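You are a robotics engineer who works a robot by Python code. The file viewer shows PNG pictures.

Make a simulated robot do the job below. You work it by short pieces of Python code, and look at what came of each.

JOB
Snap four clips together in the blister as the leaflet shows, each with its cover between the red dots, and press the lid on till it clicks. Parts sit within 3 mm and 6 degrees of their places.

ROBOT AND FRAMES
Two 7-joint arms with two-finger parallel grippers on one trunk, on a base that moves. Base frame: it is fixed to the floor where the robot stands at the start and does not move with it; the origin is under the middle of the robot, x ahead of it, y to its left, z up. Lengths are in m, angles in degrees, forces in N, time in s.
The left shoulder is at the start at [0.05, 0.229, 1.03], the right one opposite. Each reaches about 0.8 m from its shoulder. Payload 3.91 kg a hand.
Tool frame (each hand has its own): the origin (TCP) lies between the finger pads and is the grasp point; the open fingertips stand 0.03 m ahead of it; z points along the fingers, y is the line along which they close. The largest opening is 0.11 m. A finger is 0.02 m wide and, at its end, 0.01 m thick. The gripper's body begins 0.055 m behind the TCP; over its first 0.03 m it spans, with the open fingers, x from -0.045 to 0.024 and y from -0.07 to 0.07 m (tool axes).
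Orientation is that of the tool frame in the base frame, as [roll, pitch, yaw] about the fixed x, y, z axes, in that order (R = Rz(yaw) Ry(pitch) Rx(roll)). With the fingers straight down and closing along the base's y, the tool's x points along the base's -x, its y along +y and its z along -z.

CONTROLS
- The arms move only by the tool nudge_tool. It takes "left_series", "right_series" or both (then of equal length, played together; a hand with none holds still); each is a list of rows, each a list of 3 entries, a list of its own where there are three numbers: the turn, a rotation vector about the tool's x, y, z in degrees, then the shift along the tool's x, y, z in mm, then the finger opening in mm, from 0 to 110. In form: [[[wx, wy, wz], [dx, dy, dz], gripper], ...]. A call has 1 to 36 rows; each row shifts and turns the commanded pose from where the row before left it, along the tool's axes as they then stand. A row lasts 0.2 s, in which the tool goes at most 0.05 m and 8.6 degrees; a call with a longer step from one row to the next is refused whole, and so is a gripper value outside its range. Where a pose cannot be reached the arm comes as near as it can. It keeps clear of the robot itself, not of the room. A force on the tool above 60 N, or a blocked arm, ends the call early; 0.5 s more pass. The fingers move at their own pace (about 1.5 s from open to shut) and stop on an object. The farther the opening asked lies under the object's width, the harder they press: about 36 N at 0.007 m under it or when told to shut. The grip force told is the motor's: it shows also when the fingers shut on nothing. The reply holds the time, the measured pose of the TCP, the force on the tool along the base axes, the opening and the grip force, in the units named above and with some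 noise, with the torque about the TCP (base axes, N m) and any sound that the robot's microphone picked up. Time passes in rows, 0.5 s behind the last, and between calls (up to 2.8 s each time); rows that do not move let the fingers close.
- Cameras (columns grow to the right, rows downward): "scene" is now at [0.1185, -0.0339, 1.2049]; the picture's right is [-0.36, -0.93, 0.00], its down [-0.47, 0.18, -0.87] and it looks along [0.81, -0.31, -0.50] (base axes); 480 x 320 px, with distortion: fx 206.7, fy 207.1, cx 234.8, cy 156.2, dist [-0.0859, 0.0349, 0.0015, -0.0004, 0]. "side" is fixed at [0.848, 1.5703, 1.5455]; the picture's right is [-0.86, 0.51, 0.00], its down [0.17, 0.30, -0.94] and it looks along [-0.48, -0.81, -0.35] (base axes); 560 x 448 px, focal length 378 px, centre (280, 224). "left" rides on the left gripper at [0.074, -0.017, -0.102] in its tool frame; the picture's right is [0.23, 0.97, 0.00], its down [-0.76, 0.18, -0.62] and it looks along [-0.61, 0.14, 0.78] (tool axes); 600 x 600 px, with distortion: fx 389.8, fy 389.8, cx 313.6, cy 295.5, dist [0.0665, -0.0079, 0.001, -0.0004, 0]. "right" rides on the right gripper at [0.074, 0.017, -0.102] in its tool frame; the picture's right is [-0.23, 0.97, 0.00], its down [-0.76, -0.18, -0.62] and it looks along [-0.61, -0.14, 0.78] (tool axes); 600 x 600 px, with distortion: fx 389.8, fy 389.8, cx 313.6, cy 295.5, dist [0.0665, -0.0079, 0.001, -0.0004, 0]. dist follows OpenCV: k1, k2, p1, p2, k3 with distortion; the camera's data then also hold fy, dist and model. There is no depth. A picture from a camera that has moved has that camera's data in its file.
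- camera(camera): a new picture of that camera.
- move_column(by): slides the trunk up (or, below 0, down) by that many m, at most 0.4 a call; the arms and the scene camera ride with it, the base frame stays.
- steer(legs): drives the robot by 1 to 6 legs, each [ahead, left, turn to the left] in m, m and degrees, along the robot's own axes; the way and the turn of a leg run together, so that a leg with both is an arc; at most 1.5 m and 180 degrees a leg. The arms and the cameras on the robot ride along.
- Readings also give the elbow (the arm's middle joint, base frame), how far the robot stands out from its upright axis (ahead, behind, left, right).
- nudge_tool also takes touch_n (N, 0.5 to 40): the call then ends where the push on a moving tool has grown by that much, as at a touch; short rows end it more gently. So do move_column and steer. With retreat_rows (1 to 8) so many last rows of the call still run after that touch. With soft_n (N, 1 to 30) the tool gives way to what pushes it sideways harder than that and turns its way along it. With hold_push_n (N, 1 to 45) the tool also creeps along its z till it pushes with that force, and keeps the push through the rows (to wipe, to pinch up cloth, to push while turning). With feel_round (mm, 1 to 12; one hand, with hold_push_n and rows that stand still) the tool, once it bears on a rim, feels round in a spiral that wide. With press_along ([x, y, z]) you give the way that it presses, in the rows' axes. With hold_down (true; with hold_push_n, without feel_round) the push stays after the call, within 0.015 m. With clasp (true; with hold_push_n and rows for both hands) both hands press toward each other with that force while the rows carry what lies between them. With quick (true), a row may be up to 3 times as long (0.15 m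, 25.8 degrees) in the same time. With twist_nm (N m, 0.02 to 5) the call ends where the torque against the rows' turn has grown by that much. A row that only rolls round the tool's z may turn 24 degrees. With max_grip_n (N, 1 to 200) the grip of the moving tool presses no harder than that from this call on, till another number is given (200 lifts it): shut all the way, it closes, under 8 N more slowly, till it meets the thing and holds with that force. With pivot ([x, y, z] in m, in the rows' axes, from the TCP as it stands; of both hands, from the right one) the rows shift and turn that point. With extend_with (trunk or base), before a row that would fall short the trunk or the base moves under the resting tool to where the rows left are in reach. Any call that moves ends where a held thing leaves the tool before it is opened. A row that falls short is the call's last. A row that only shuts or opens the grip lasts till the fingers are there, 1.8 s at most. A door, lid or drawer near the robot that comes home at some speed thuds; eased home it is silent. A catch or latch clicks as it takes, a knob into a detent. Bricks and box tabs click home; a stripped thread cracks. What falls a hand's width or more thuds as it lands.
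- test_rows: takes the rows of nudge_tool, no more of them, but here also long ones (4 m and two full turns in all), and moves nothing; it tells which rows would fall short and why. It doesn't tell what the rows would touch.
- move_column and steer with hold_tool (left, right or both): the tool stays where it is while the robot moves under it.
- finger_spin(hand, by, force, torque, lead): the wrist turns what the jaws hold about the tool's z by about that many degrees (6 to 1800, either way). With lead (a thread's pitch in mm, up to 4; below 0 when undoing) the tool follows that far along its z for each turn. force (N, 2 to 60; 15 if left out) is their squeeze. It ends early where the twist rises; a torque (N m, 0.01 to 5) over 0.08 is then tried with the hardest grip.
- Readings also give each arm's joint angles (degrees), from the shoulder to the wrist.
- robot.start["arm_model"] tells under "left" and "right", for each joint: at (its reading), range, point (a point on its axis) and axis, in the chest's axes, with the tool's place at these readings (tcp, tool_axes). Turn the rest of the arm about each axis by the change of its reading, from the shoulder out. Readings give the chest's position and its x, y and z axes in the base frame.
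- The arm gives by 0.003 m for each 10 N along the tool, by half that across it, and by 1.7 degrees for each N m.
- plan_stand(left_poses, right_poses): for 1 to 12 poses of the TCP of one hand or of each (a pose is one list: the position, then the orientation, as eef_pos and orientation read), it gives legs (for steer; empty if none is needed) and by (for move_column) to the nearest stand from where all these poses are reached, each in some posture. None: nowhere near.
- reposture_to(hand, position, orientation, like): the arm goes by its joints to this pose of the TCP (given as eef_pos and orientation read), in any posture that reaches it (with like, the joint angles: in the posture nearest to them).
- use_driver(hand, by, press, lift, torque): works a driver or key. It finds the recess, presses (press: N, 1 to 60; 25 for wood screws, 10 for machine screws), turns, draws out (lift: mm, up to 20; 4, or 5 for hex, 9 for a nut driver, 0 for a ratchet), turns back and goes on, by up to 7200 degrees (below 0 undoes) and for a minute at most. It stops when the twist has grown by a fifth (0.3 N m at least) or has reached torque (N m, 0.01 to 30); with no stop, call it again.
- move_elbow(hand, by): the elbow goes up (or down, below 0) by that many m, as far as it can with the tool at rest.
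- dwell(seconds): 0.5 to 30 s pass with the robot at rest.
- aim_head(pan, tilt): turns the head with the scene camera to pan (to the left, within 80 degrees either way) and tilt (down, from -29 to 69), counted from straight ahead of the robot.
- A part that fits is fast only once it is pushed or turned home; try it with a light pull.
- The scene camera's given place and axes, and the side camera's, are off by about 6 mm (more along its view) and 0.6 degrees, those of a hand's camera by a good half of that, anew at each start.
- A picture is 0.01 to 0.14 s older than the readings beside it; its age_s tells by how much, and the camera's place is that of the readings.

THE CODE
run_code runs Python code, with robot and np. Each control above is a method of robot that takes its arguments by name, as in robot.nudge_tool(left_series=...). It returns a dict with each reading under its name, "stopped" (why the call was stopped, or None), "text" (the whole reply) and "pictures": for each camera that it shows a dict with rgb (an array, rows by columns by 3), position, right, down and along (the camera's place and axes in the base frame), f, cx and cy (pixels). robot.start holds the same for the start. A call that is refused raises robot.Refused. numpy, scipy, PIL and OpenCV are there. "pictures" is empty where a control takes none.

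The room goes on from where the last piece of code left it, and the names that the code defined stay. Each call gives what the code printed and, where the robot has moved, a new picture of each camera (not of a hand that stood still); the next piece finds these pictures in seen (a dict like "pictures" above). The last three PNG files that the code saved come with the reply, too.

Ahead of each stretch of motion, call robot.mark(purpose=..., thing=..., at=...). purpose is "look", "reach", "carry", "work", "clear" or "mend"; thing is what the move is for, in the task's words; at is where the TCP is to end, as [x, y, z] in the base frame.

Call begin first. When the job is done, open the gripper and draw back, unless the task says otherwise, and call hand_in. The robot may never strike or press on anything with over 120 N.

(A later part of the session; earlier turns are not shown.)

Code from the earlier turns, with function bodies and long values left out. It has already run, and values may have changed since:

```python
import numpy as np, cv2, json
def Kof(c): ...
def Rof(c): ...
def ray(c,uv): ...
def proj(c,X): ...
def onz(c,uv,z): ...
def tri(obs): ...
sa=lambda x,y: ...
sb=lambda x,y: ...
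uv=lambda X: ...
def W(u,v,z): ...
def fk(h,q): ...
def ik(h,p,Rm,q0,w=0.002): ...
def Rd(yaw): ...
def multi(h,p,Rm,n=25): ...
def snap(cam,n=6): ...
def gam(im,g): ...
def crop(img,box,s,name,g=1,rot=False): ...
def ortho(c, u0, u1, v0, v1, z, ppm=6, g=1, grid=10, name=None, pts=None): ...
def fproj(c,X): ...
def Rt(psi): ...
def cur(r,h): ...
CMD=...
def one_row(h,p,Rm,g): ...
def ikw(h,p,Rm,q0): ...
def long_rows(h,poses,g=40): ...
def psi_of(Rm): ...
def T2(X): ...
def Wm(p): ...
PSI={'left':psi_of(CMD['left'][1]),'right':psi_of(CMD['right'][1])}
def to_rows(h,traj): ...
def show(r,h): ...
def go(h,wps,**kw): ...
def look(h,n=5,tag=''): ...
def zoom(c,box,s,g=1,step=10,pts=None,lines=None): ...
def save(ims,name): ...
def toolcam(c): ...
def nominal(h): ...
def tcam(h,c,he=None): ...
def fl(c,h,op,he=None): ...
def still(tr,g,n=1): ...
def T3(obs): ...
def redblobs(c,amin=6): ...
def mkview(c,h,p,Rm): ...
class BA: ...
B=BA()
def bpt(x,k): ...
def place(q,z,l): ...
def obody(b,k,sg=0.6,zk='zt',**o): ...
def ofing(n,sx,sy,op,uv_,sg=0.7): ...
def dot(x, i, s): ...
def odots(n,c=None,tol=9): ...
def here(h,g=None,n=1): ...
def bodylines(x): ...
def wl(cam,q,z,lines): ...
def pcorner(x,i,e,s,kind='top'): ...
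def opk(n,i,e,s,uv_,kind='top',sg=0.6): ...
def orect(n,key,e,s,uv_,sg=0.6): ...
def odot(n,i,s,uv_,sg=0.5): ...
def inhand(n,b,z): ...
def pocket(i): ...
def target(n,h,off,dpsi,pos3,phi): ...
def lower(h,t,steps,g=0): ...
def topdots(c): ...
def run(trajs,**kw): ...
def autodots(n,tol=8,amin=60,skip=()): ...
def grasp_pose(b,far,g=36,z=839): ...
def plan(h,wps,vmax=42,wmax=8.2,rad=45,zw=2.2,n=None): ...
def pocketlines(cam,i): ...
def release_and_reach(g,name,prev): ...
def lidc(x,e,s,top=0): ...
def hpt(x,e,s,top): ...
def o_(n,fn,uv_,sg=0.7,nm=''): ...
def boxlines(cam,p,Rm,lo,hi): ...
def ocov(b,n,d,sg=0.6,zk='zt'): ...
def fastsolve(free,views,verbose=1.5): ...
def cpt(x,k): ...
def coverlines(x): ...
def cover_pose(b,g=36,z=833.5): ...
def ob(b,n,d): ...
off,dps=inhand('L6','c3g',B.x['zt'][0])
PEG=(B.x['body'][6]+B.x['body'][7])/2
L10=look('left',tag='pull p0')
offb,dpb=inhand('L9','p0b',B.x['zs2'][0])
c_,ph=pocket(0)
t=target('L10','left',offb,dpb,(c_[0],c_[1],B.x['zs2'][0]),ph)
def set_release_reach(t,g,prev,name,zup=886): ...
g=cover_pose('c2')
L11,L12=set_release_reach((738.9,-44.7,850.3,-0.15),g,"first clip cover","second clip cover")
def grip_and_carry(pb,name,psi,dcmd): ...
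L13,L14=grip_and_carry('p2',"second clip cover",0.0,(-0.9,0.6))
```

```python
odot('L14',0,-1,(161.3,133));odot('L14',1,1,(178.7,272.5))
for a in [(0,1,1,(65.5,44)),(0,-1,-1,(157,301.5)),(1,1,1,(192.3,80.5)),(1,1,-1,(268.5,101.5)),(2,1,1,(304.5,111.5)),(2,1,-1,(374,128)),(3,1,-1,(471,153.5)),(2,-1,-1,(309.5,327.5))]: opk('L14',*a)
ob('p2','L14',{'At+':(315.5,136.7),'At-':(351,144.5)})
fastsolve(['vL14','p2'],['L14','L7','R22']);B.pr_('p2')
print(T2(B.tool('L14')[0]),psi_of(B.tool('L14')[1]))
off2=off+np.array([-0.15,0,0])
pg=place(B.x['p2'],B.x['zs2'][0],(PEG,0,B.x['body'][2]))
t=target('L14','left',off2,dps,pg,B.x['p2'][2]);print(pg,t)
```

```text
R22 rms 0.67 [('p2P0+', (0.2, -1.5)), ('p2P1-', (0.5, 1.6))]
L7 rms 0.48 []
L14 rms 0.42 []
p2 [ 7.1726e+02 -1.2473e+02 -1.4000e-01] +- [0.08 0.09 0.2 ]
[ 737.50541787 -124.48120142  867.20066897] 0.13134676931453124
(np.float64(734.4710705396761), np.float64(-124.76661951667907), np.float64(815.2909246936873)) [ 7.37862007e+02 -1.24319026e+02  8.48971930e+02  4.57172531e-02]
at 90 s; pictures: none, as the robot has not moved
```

```python
def press_cover(tp,name):
    tr=np.array([[tp[0],tp[1],z,tp[2],0] for z in (865,861.5,858,855.5,853.7,852.2,850.8,849.6,848.4,847.2,846,845,844)])
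    robot.mark(purpose="work",thing=name,at=list(Wm((tp[0],tp[1],850))))
    r=run({'left':tr},touch_n=15)
    cP=look('left',tag='pressed '+name); cQ=None
    if 'snap' in r['text']:
        c0=T2(CMD['left'][0])
        robot.mark(purpose="work",thing=name,at=list(Wm((c0[0],c0[1],c0[2]+3))))
        run({'left':np.array([[c0[0],c0[1],c0[2]+d,PSI['left'],0] for d in (1.5,3.0,3.0)])},touch_n=7)
        cQ=look('left',tag='pull '+name)
    save([zoom(c,(270,115,385,330),5,0.5) for c in (cP,cQ) if c is not None],'a.png')
    return cP,cQ
L15,L16=press_cover((737.5,-124.4,-0.15),"second clip cover")
if L16 is not None:
    B.view('L16',L16);print(autodots('L16'));fastsolve(['vL16'],['L16']);print(T2(B.tool('L16')[0]),psi_of(B.tool('L16')[1]))
```

```text
left t 92.4 pos [ 738.  -125.5  849.3] psi 0.1 tilt [0.2 0. ] | cmd [ 737.5 -124.4  844. ] -0.15 | F [ 0.7  0.9 11.9] M [ 0.1   0.15 -0.04] open 17.9 grip 20.6 q [83.9, 15.3, -94.7, 98.3, 83.3, -84.8, -96.7] stopped: None
   >> left joints allow a turn about the tool's z of: [70.0, -280.0]
   >> heard: snap
left t 93.2 pos [ 738.2 -125.9  849.5] psi 0.1 tilt [0.2 0. ] | cmd [ 737.5 -124.4  847. ] -0.15 | F [-0.3  0.9  7.2] M [ 0.04  0.11 -0.02] open 17.8 grip 20.8 q [83.9, 15.3, -94.6, 98.3, 83.3, -84.9, -96.7] stopped: None
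   >> left joints allow a turn about the tool's z of: [70.0, -280.0]
[]
[ 738.16315427 -125.54919675  849.4831153 ] 0.15144643886102693
at 93 s; pictures: scene, left, side, a.png
```

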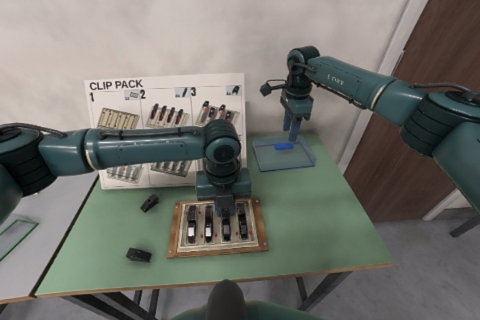

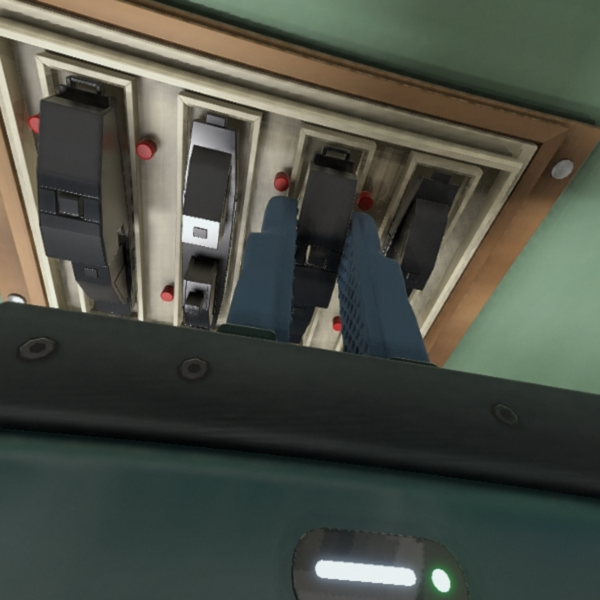

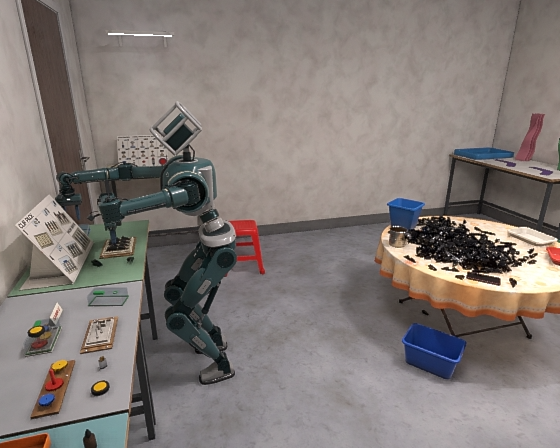

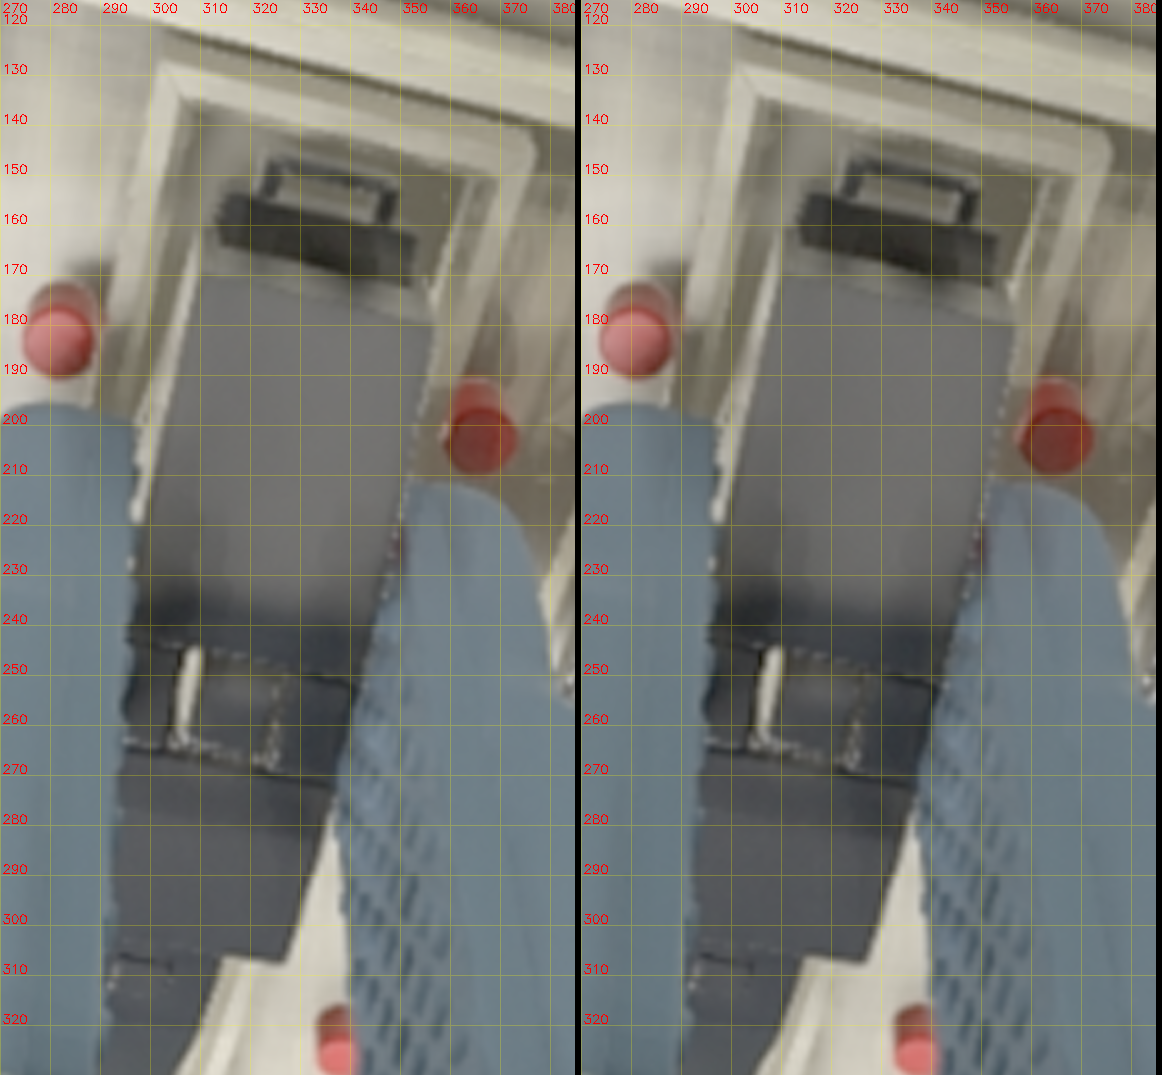

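```python
robot.mark(purpose="work",thing="second clip cover",at=list(Wm((737.5,-124.4,853))))
r=run({'left':np.array([[737.5,-124.4,z,-0.15,0] for z in (850,853,853)])})
L17=look('left',tag='pull second')
save([zoom(c,(270,115,385,330),5,0.5) for c in (L15,L17)],'a.png')
```

```text
left t 93.9 pos [ 736.6 -125.3  852. ] psi 0.1 tilt [0.2 0. ] | cmd [ 737.5 -124.4  853. ] -0.15 | F [0.1 0.7 0.7] M [ 0.    0.02 -0.03] open 17.8 grip 20.9 q [84.2, 15.6, -94.5, 98.7, 83.5, -85.1, -96.5] stopped: None
   >> left joints allow a turn about the tool's z of: [70.0, -280.0]
at 94 s; pictures: scene, side, a.png
```

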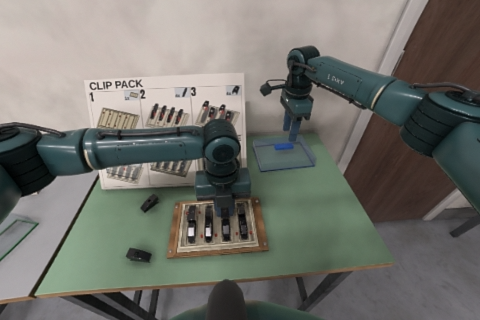

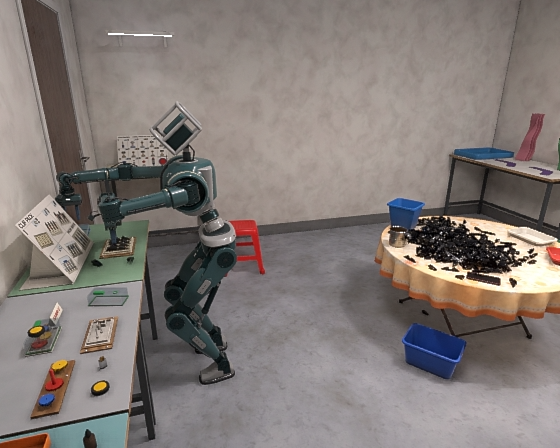

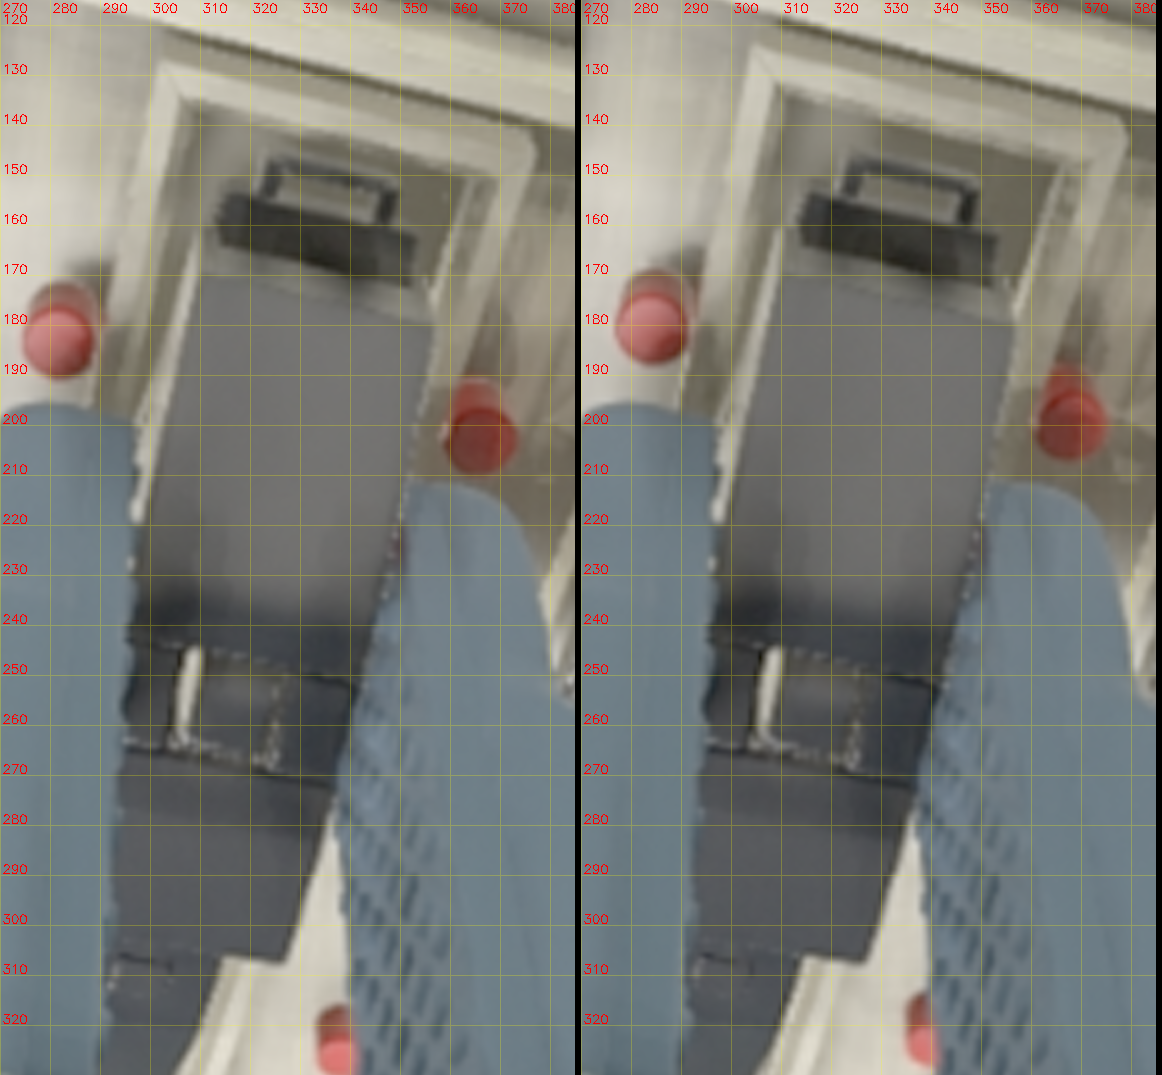

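```python
g=cover_pose('c4');print(g)
L18,L19=set_release_reach((738.0,-124.8,849.7,-0.15),g,"second clip cover","third clip cover")
B.view('L19',L19)
save([zoom(L18,(255,115,385,345),5,0.5),zoom(L19,(255,140,385,330),5,0.45,lines=wl(B.cam('L19'),B.x['c4'],B.x['zt'][0],coverlines(B.x)))],'a.png')
```

```text
(np.float64(789.6279829759713), np.float64(74.02073100329793), 833.5, np.float64(136.54557326100775), 36)
left t 94.7 pos [ 737.9 -125.3  850.8] psi 0.1 tilt [0.2 0. ] | cmd [ 738.  -124.8  849.7] -0.15 | F [-0.5 -0.6  2.6] M [-0.01  0.05 -0.05] open 17.8 grip 20.2 q [83.9, 15.3, -94.6, 98.5, 83.3, -85.0, -96.5] stopped: None
   >> left joints allow a turn about the tool's z of: [70.0, -280.0]
left t 95.3 pos [ 735.2 -125.2  848.5] psi 359.9 tilt [ 0.2 -0. ] | cmd [ 738.  -124.8  849.7] -0.15 | F [ 0.6  0.1 -0.2] M [-0.01  0.01  0.  ] open 24.7 grip 0.0 q [83.8, 15.3, -94.7, 98.4, 83.2, -84.9, -96.8] stopped: None
   >> left_mean force: [-0.07, 0.07, 1.2]
   >> right_mean force: [-0.33, 0.05, -0.11]
   >> left joints allow a turn about the tool's z of: [70.0, -280.0]
24 every row is in reach
left t 100.5 pos [788.6  73.8 833.5] psi 136.5 tilt [-0.1  0.2] | cmd [789.6  74.  833.5] 136.55 | F [0. 0. 0.] M [0.02 0.01 0.01] open 35.6 grip 0.0 q [79.0, 45.0, -91.1, 101.2, 80.6, -83.0, 13.0] stopped: None
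   >> left joints allow a turn about the tool's z of: [180.0, -160.0]
at 101 s; pictures: scene, left, side, a.png
```

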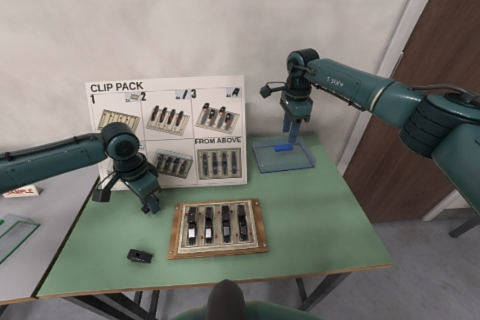

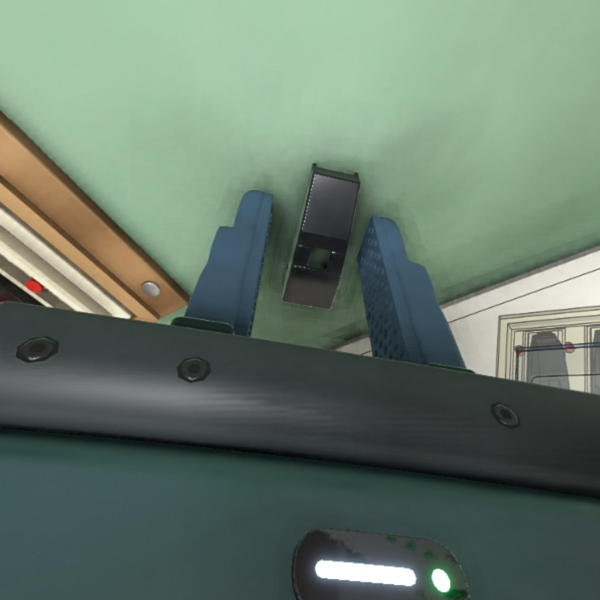

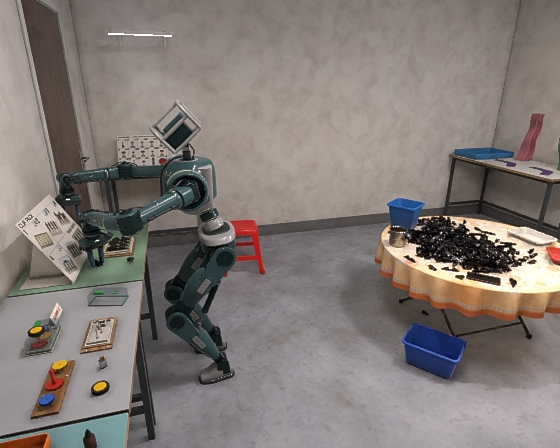

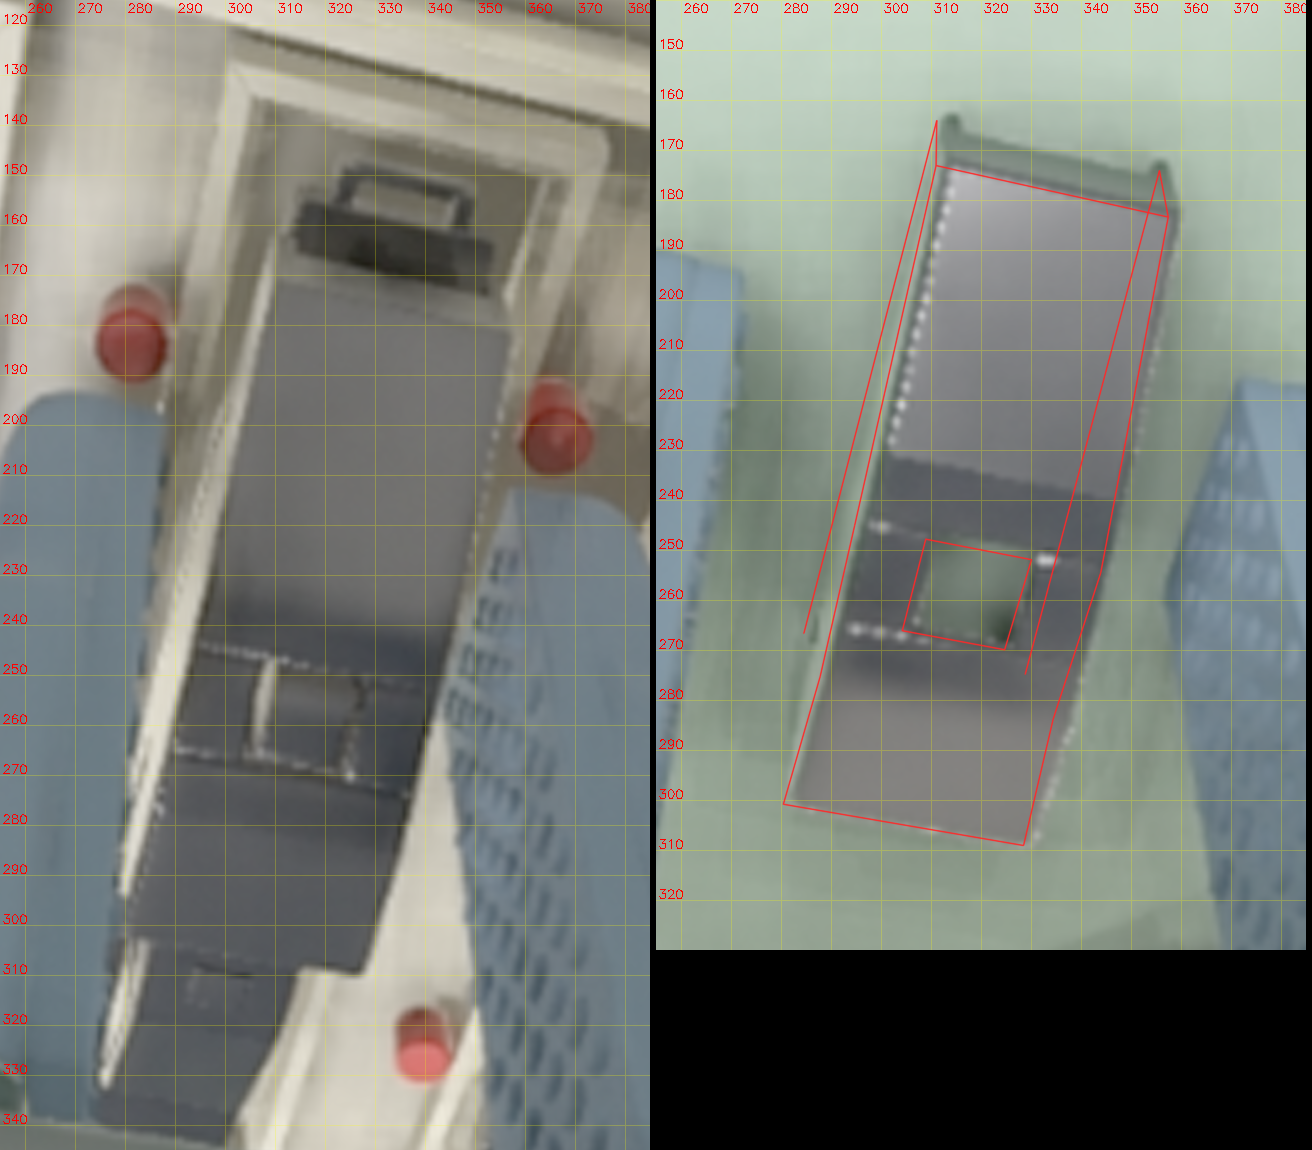

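```python
L20,L21=grip_and_carry('s2',"third clip cover",179.8,(-1.2,0.4))
B.view('L20',L20);B.view('L21',L21)
print(autodots('L21'));fastsolve(['vL21'],['L21']);print(T2(B.tool('L21')[0]),psi_of(B.tool('L21')[1]))
save([zoom(L20,(280,150,370,320),6,0.45),zoom(L21,(265,100,385,320),5.5,0.5,lines=wl(B.cam('L21'),B.x['s2'],B.x['zs2'][0],bodylines(B.x))[:1])],'a.png')
save(zoom(L21,(100,30,580,370),3,0.7,step=20,lines=sum([pocketlines(B.cam('L21'),i) for i in range(4)],[])),'b.png')
```

```text
left t 101.8 pos [790.2  73.2 833.4] psi 136.5 tilt [-0.1  0.2] | cmd [789.6  74.  833.5] 136.55 | F [ 0.1 -0.2 -0.6] M [0.01 0.02 0.03] open 17.6 grip 20.9 q [79.0, 45.0, -91.1, 101.1, 80.6, -83.0, 12.9] stopped: None
   >> left_mean force: [-0.11, -0.11, -0.01]
   >> right_mean force: [-0.04, -0.15, -0.11]
   >> left joints allow a turn about the tool's z of: [180.0, -160.0]
13 every row is in reach
left t 104.6 pos [696.6 -83.7 867.2] psi 179.7 tilt [-0.4  0.1] | cmd [696.8 -83.5 867. ] 179.8 | F [-0.3 -0.1 -0.6] M [-0.05  0.01  0.01] open 17.6 grip 20.9 q [81.2, 24.3, -90.5, 112.8, 81.0, -89.6, 88.0] stopped: None
   >> left joints allow a turn about the tool's z of: [260.0, -90.0]
[(0, -1, 0.95), (1, -1, 0.95), (3, 1, 0.96), (3, -1, 1.0)]
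L21 rms 0.39 []
[696.57154299 -83.74092273 867.5548317 ] 179.7044956892938
at 105 s; pictures: scene, left, side, a.png, b.png
```

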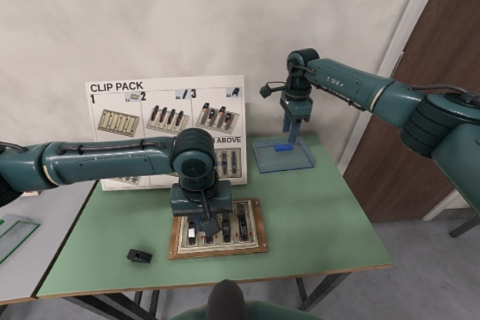

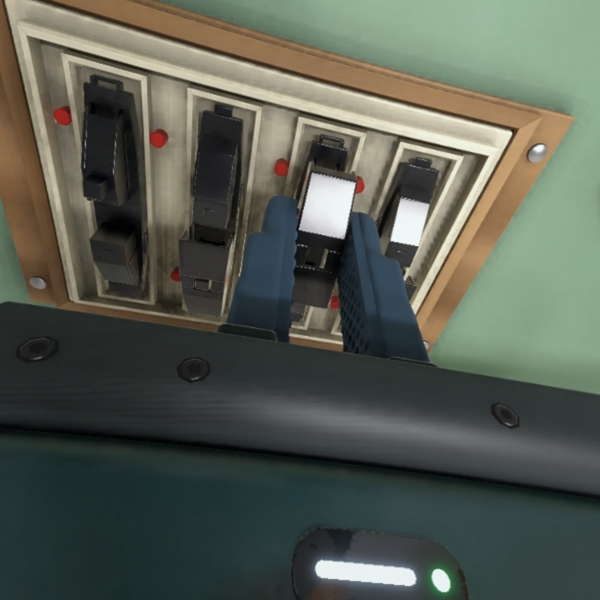

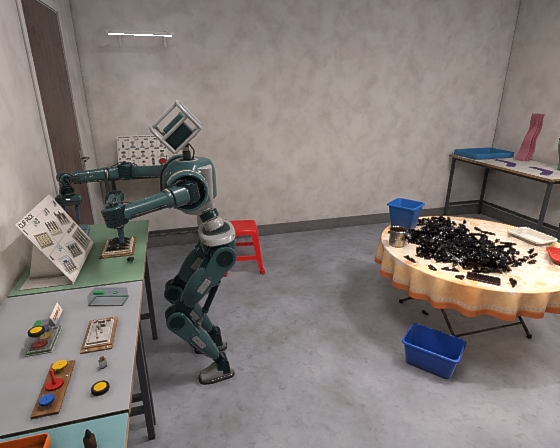

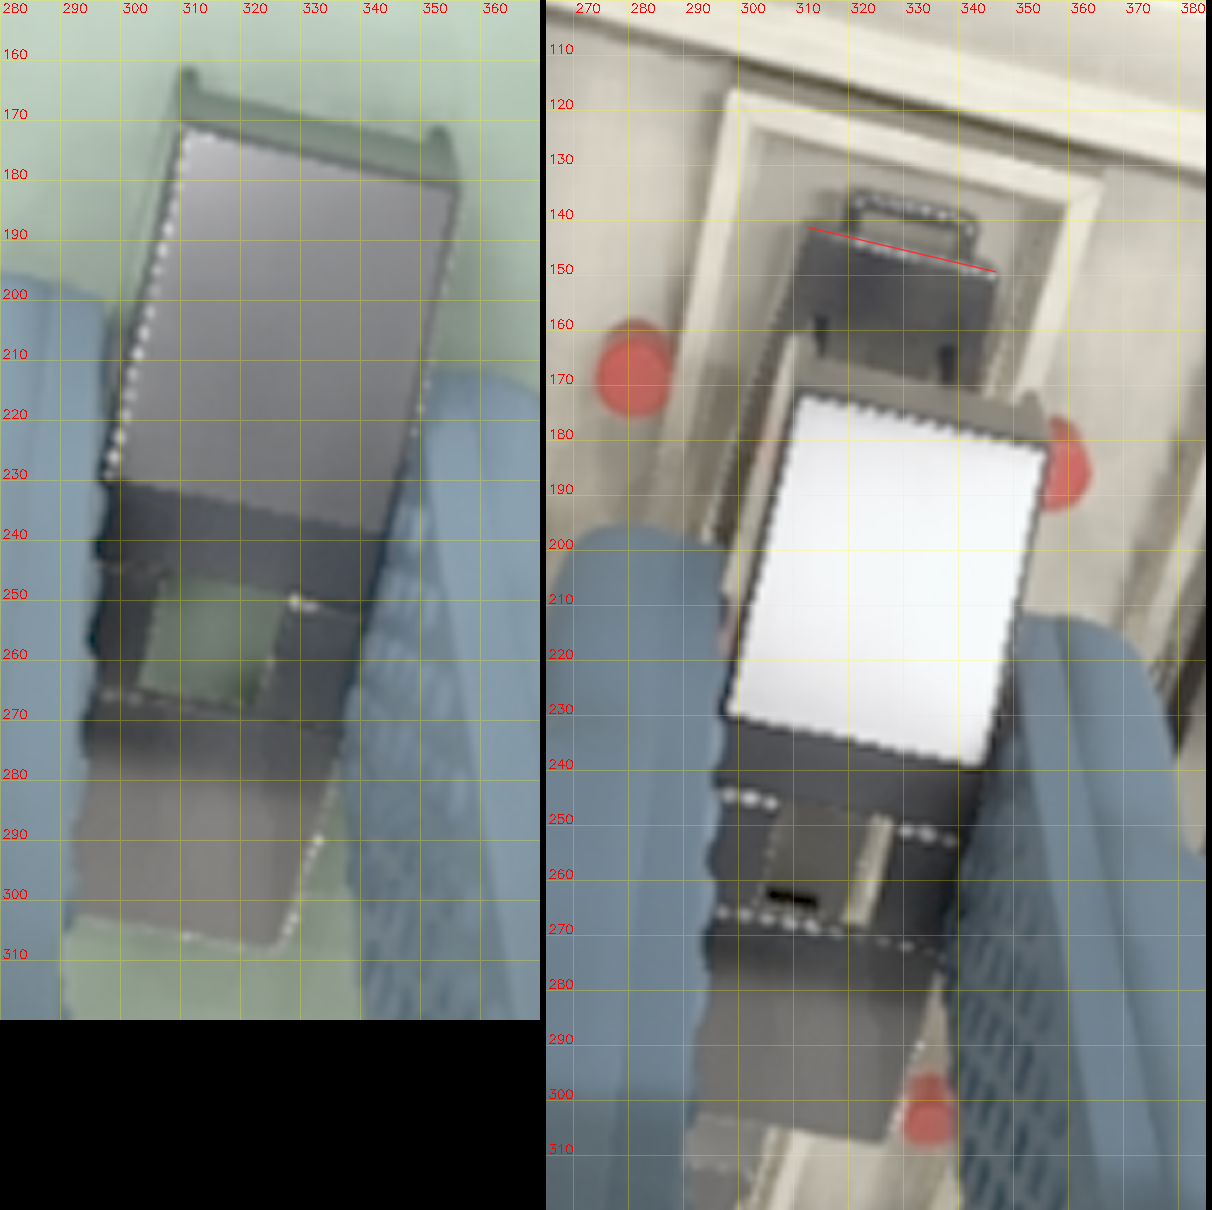

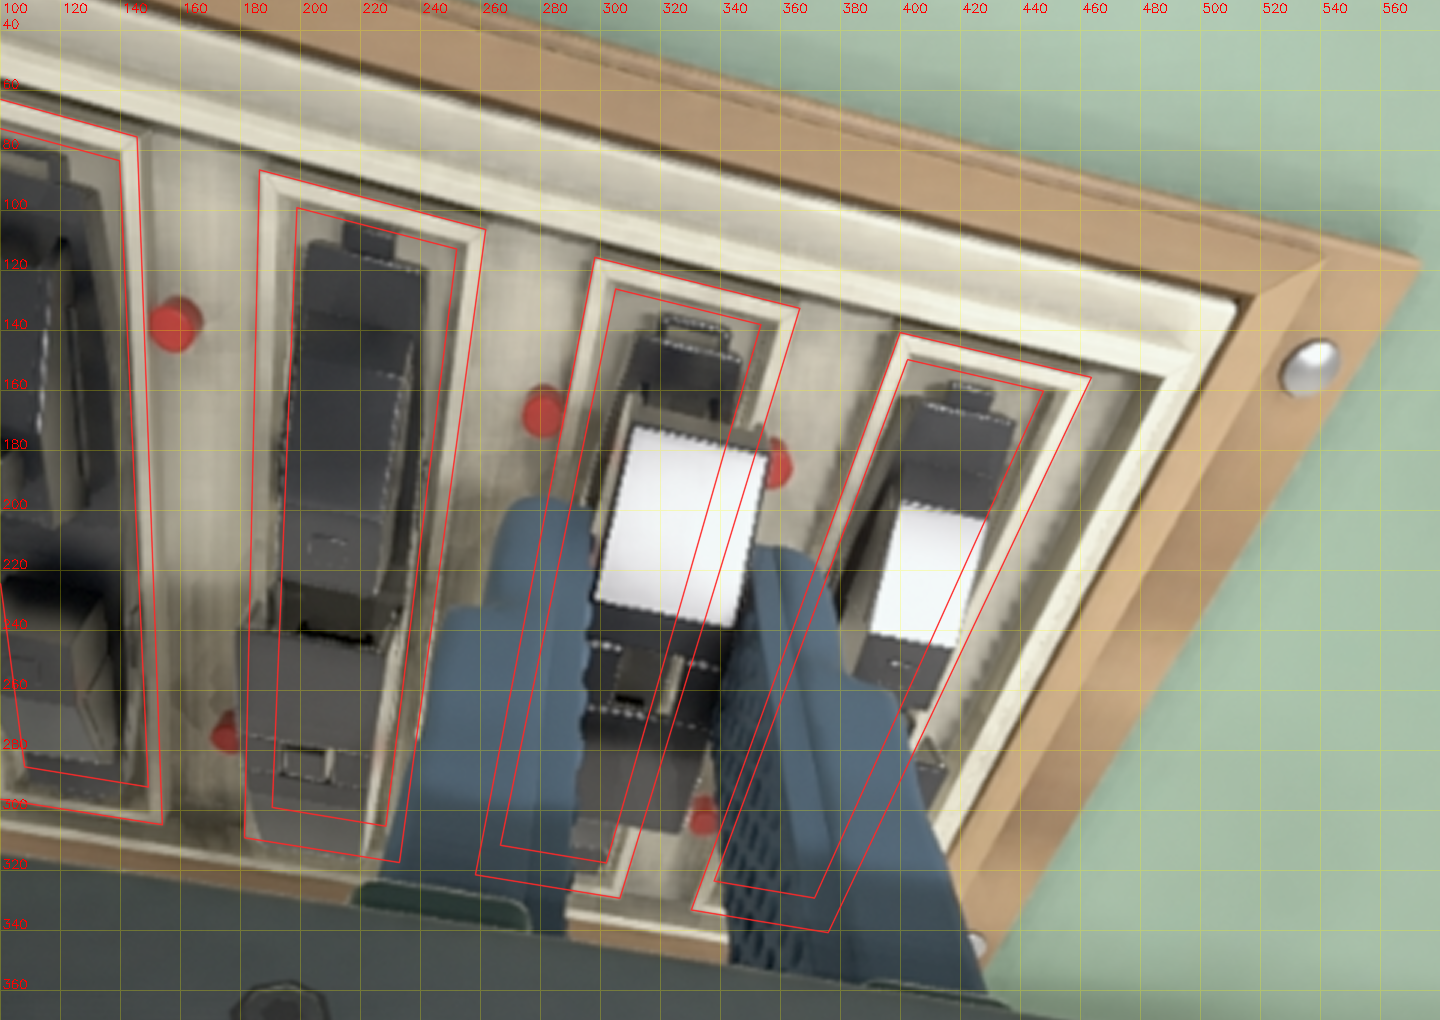

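```python
off3=off+np.array([-0.5,-0.05,0])
pg=place(B.x['s2'],B.x['zs2'][0],(PEG,0,B.x['body'][2]))
t=target('L21','left',off3,dps,pg,B.x['s2'][2]);print(pg,t)
def press_cover(tp,name):
    tr=np.array([[tp[0],tp[1],z,tp[2],0] for z in (865,861.5,858,855.5,853.7,852.2,850.8,849.6,848.4,847.2,846,845,844)])
    robot.mark(purpose="work",thing=name,at=list(Wm((tp[0],tp[1],850))))
    r=run({'left':tr},touch_n=15)
    cP=look('left',tag='pressed '+name); cQ=None
    if 'snap' in r['text']:
        robot.mark(purpose="work",thing=name,at=list(Wm((tp[0],tp[1],853))))
        run({'left':np.array([[tp[0],tp[1],z,tp[2],0] for z in (850.5,853,853)])})
        cQ=look('left',tag='pull '+name)
    save([zoom(c,(270,115,385,330),5,0.5) for c in (cP,cQ) if c is not None],'a.png')
    return cP,cQ
assert abs(t[0]-696.8)<2 and abs(t[1]+83.5)<2
TP=(t[0]-0.2,t[1],t[3])
L22,L23=press_cover(TP,"third clip cover")
```

```text
(np.float64(701.6339051313694), np.float64(-83.88683952736515), np.float64(815.2909246936873)) [697.84880213 -84.00360915 848.61971864 179.99257154]
left t 107.4 pos [697.5 -85.2 850.1] psi 179.6 tilt [-0.1 -0.1] | cmd [697.6 -84.  844. ] 179.99 | F [-0.6  2.8 10.5] M [ 0.08  0.02 -0.01] open 17.6 grip 20.6 q [79.3, 24.1, -91.8, 112.0, 78.6, -88.1, 87.6] stopped: None
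   >> left joints allow a turn about the tool's z of: [260.0, -90.0]
   >> heard: snap
left t 108.2 pos [697.2 -84.4 851.5] psi 179.7 tilt [-0.2  0. ] | cmd [697.6 -84.  853. ] 179.99 | F [-0.3 -0.8 -0.2] M [-0.03 -0.03  0.02] open 17.6 grip 21.3 q [79.5, 23.9, -91.5, 111.9, 79.1, -88.5, 87.7] stopped: None
   >> left joints allow a turn about the tool's z of: [260.0, -90.0]
at 108 s; pictures: scene, left, side, a.png
```

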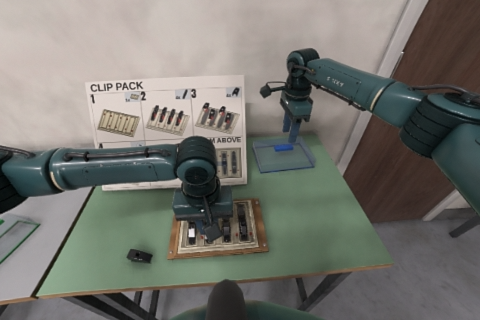

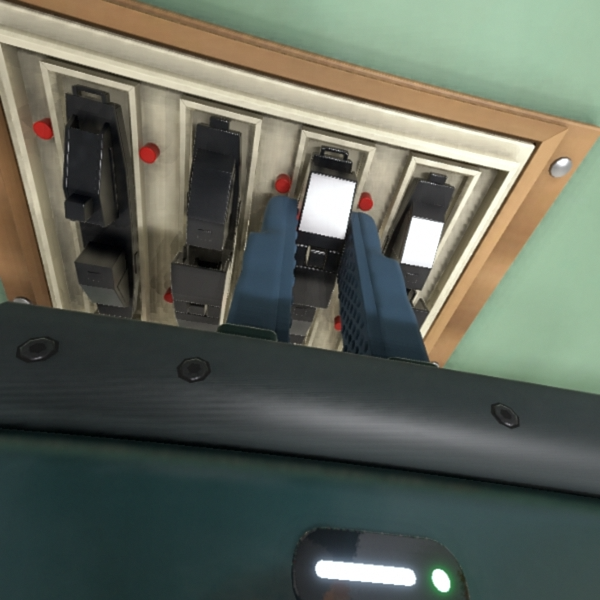

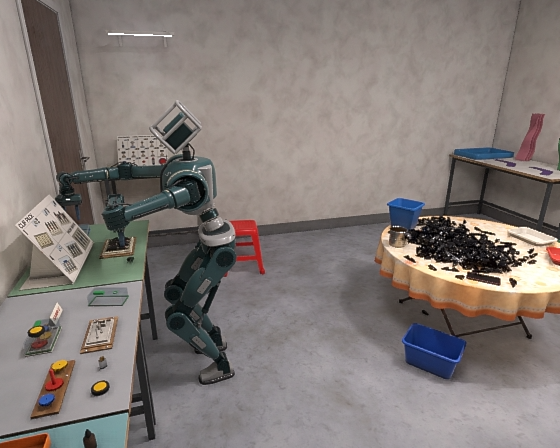

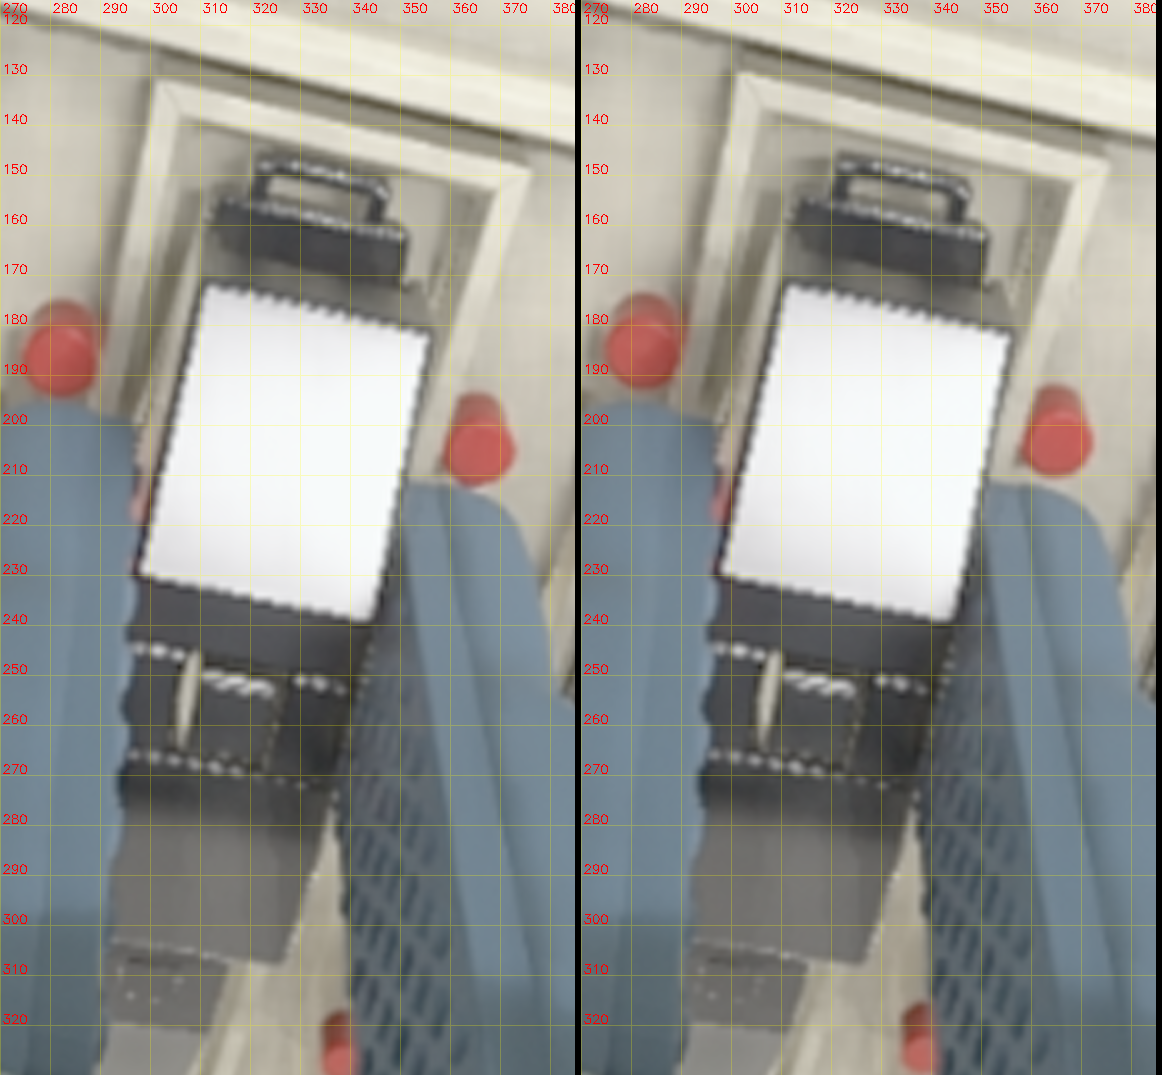

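```python
g=cover_pose('c1');print(g)
print(robot.test_rows(left_series=long_rows('left',[(Wm((g[0],g[1],886)),Rt(g[3])),(Wm(g[:3]),Rt(g[3]))]))['text'])
L24,L25=set_release_reach((697.6,-84.2,849.7,179.9),g,"third clip cover","fourth clip cover")
B.view('L25',L25)
save([zoom(L24,(255,115,385,345),5,0.5),zoom(L25,(255,140,385,330),5,0.45,lines=wl(B.cam('L25'),B.x['c1'],B.x['zt'][0],coverlines(B.x)))],'a.png')
```

```text
(np.float64(653.2075558285821), np.float64(65.15303076339808), 833.5, np.float64(258.70396671228644), 36)
every row is in reach
left t 108.9 pos [696.4 -84.9 850.8] psi 179.7 tilt [-0.2  0. ] | cmd [697.6 -84.2 849.7] 179.9 | F [0.5 0.1 1.5] M [-0.    0.01  0.01] open 17.6 grip 21.2 q [79.3, 23.9, -91.7, 111.9, 78.8, -88.4, 87.6] stopped: None
   >> left joints allow a turn about the tool's z of: [260.0, -90.0]
left t 109.5 pos [696.3 -84.9 850.9] psi 179.7 tilt [-0.2  0. ] | cmd [697.6 -84.2 849.7] 179.9 | F [-0.5  0.1  0. ] M [-0.    0.05 -0.05] open 24.6 grip 0.2 q [79.3, 23.9, -91.7, 111.9, 78.8, -88.4, 87.7] stopped: None
   >> left_mean force: [0.23, 0.07, 0.65]
   >> right_mean force: [-0.1, -0.05, 0.08]
   >> left joints allow a turn about the tool's z of: [260.0, -90.0]
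17 every row is in reach
left t 113.3 pos [653.9  65.  833. ] psi 259.0 tilt [-0. -0.] | cmd [653.2  65.2 833.5] 258.7 | F [ 0.1 -0.7  0.2] M [-0.02  0.01 -0.05] open 35.8 grip 0.0 q [73.5, 55.7, -91.0, 131.3, 73.5, -85.3, 155.0] stopped: None
   >> left joints allow a turn about the tool's z of: [330.0, -20.0]
at 113 s; pictures: scene, left, side, a.png
```

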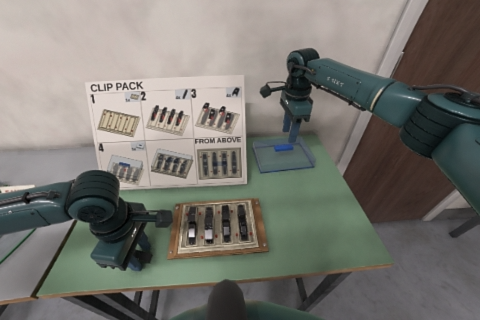

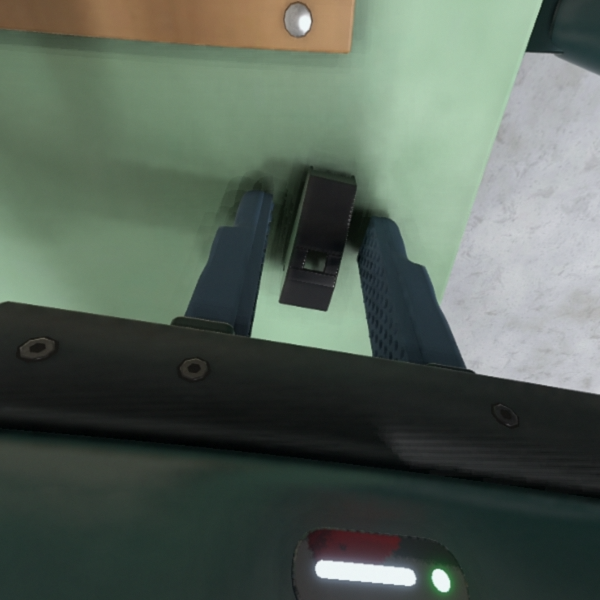

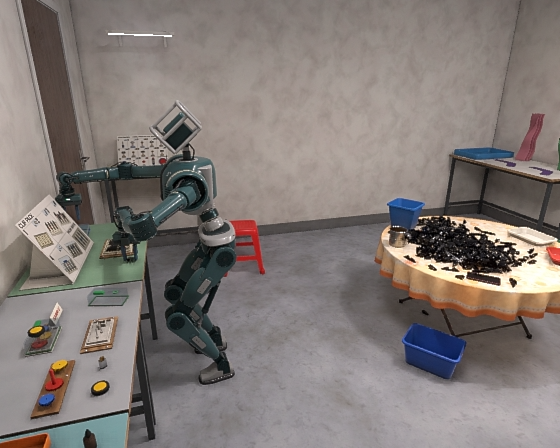

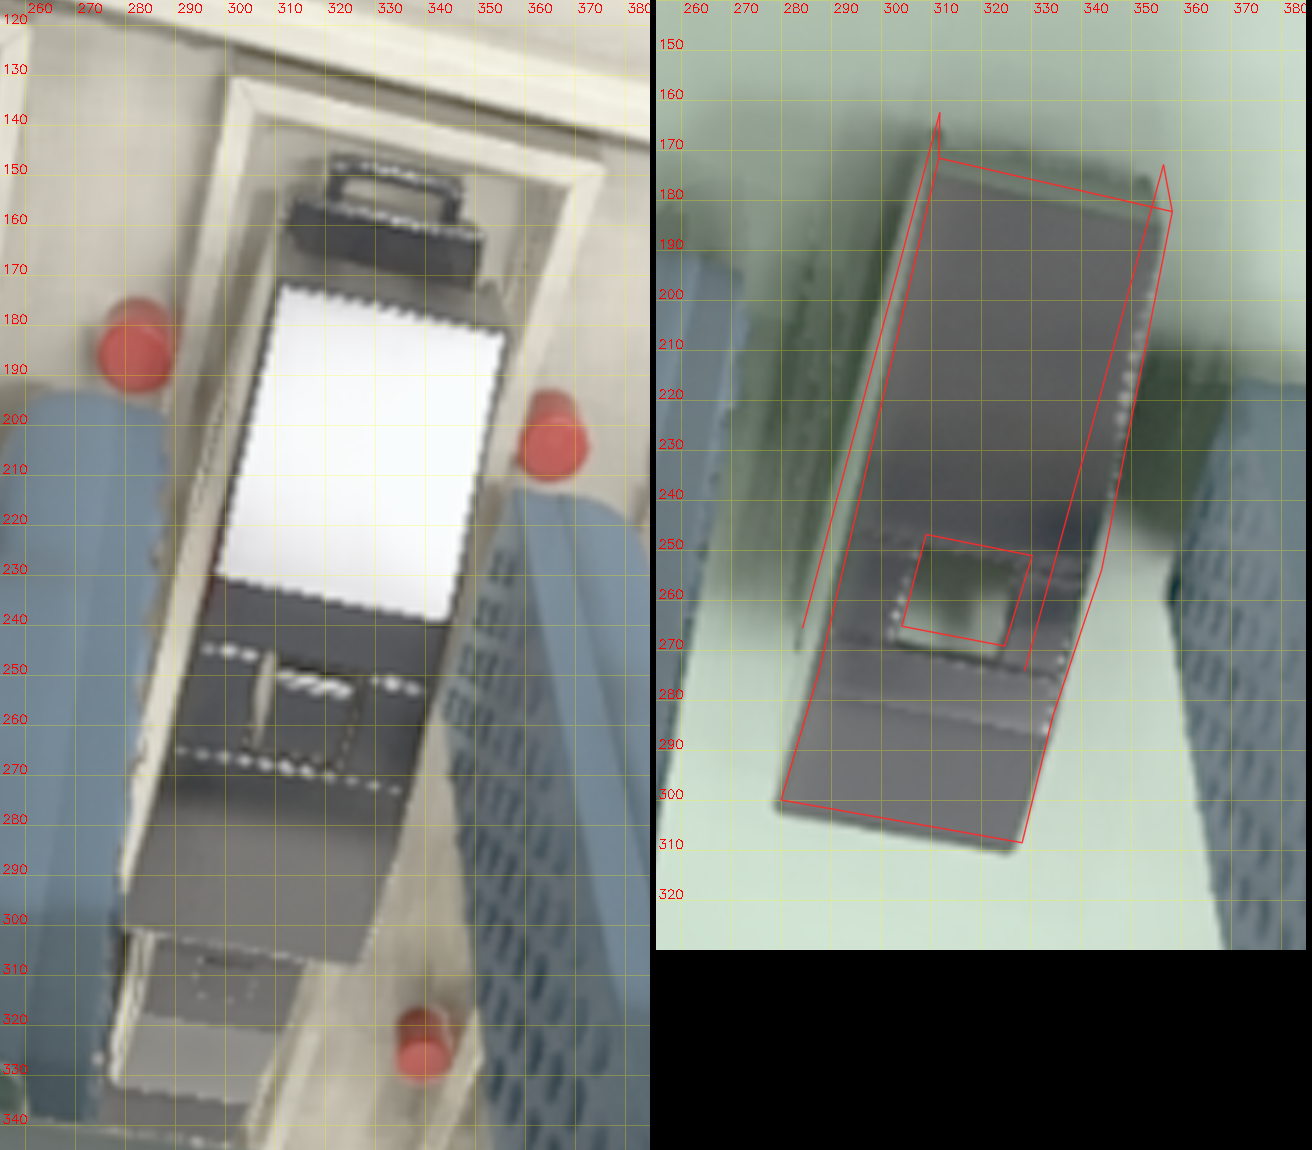

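```python
L26,L27=grip_and_carry('p3',"fourth clip cover",179.85,(-1.4,0.2))
B.view('L26',L26);B.view('L27',L27)
print(autodots('L27'));fastsolve(['vL27'],['L27']);print(T2(B.tool('L27')[0]),psi_of(B.tool('L27')[1]))
save([zoom(L26,(280,150,370,320),6,0.45),zoom(L27,(265,100,385,320),5.5,0.5,lines=wl(B.cam('L27'),B.x['p3'],B.x['zs2'][0],bodylines(B.x))[:1])],'a.png')
save(zoom(L27,(120,60,600,380),3,0.7,step=20,lines=sum([pocketlines(B.cam('L27'),i) for i in range(4)],[])),'b.png')
```

```text
left t 114.5 pos [653.9  65.  832.9] psi 259.0 tilt [-0. -0.] | cmd [653.2  65.2 833.5] 258.7 | F [ 0.1 -0.6  0.9] M [ 0.02  0.   -0.02] open 17.6 grip 20.5 q [73.5, 55.7, -90.9, 131.3, 73.5, -85.3, 155.0] stopped: None
   >> left_mean force: [-0.14, -0.04, -0.17]
   >> right_mean force: [0.16, -0.15, 0.2]
   >> left joints allow a turn about the tool's z of: [330.0, -20.0]
18 every row is in reach
left t 118.4 pos [ 696.6 -163.3  866.6] psi 180.0 tilt [-0.1 -0. ] | cmd [ 695.7 -164.   867. ] 179.85 | F [0.7 0.1 0.1] M [-0.04 -0.01  0.01] open 17.7 grip 20.3 q [81.0, 9.3, -91.1, 101.4, 80.7, -89.4, 91.8] stopped: None
   >> left joints allow a turn about the tool's z of: [260.0, -90.0]
[(0, -1, 1.09), (1, -1, 0.89), (2, -1, 0.92), (3, 1, 0.88), (3, -1, 0.93)]
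L27 rms 0.56 []
[ 696.61877106 -163.84614906  866.46007021] 180.03512947063766
at 118 s; pictures: scene, left, side, a.png, b.png
```

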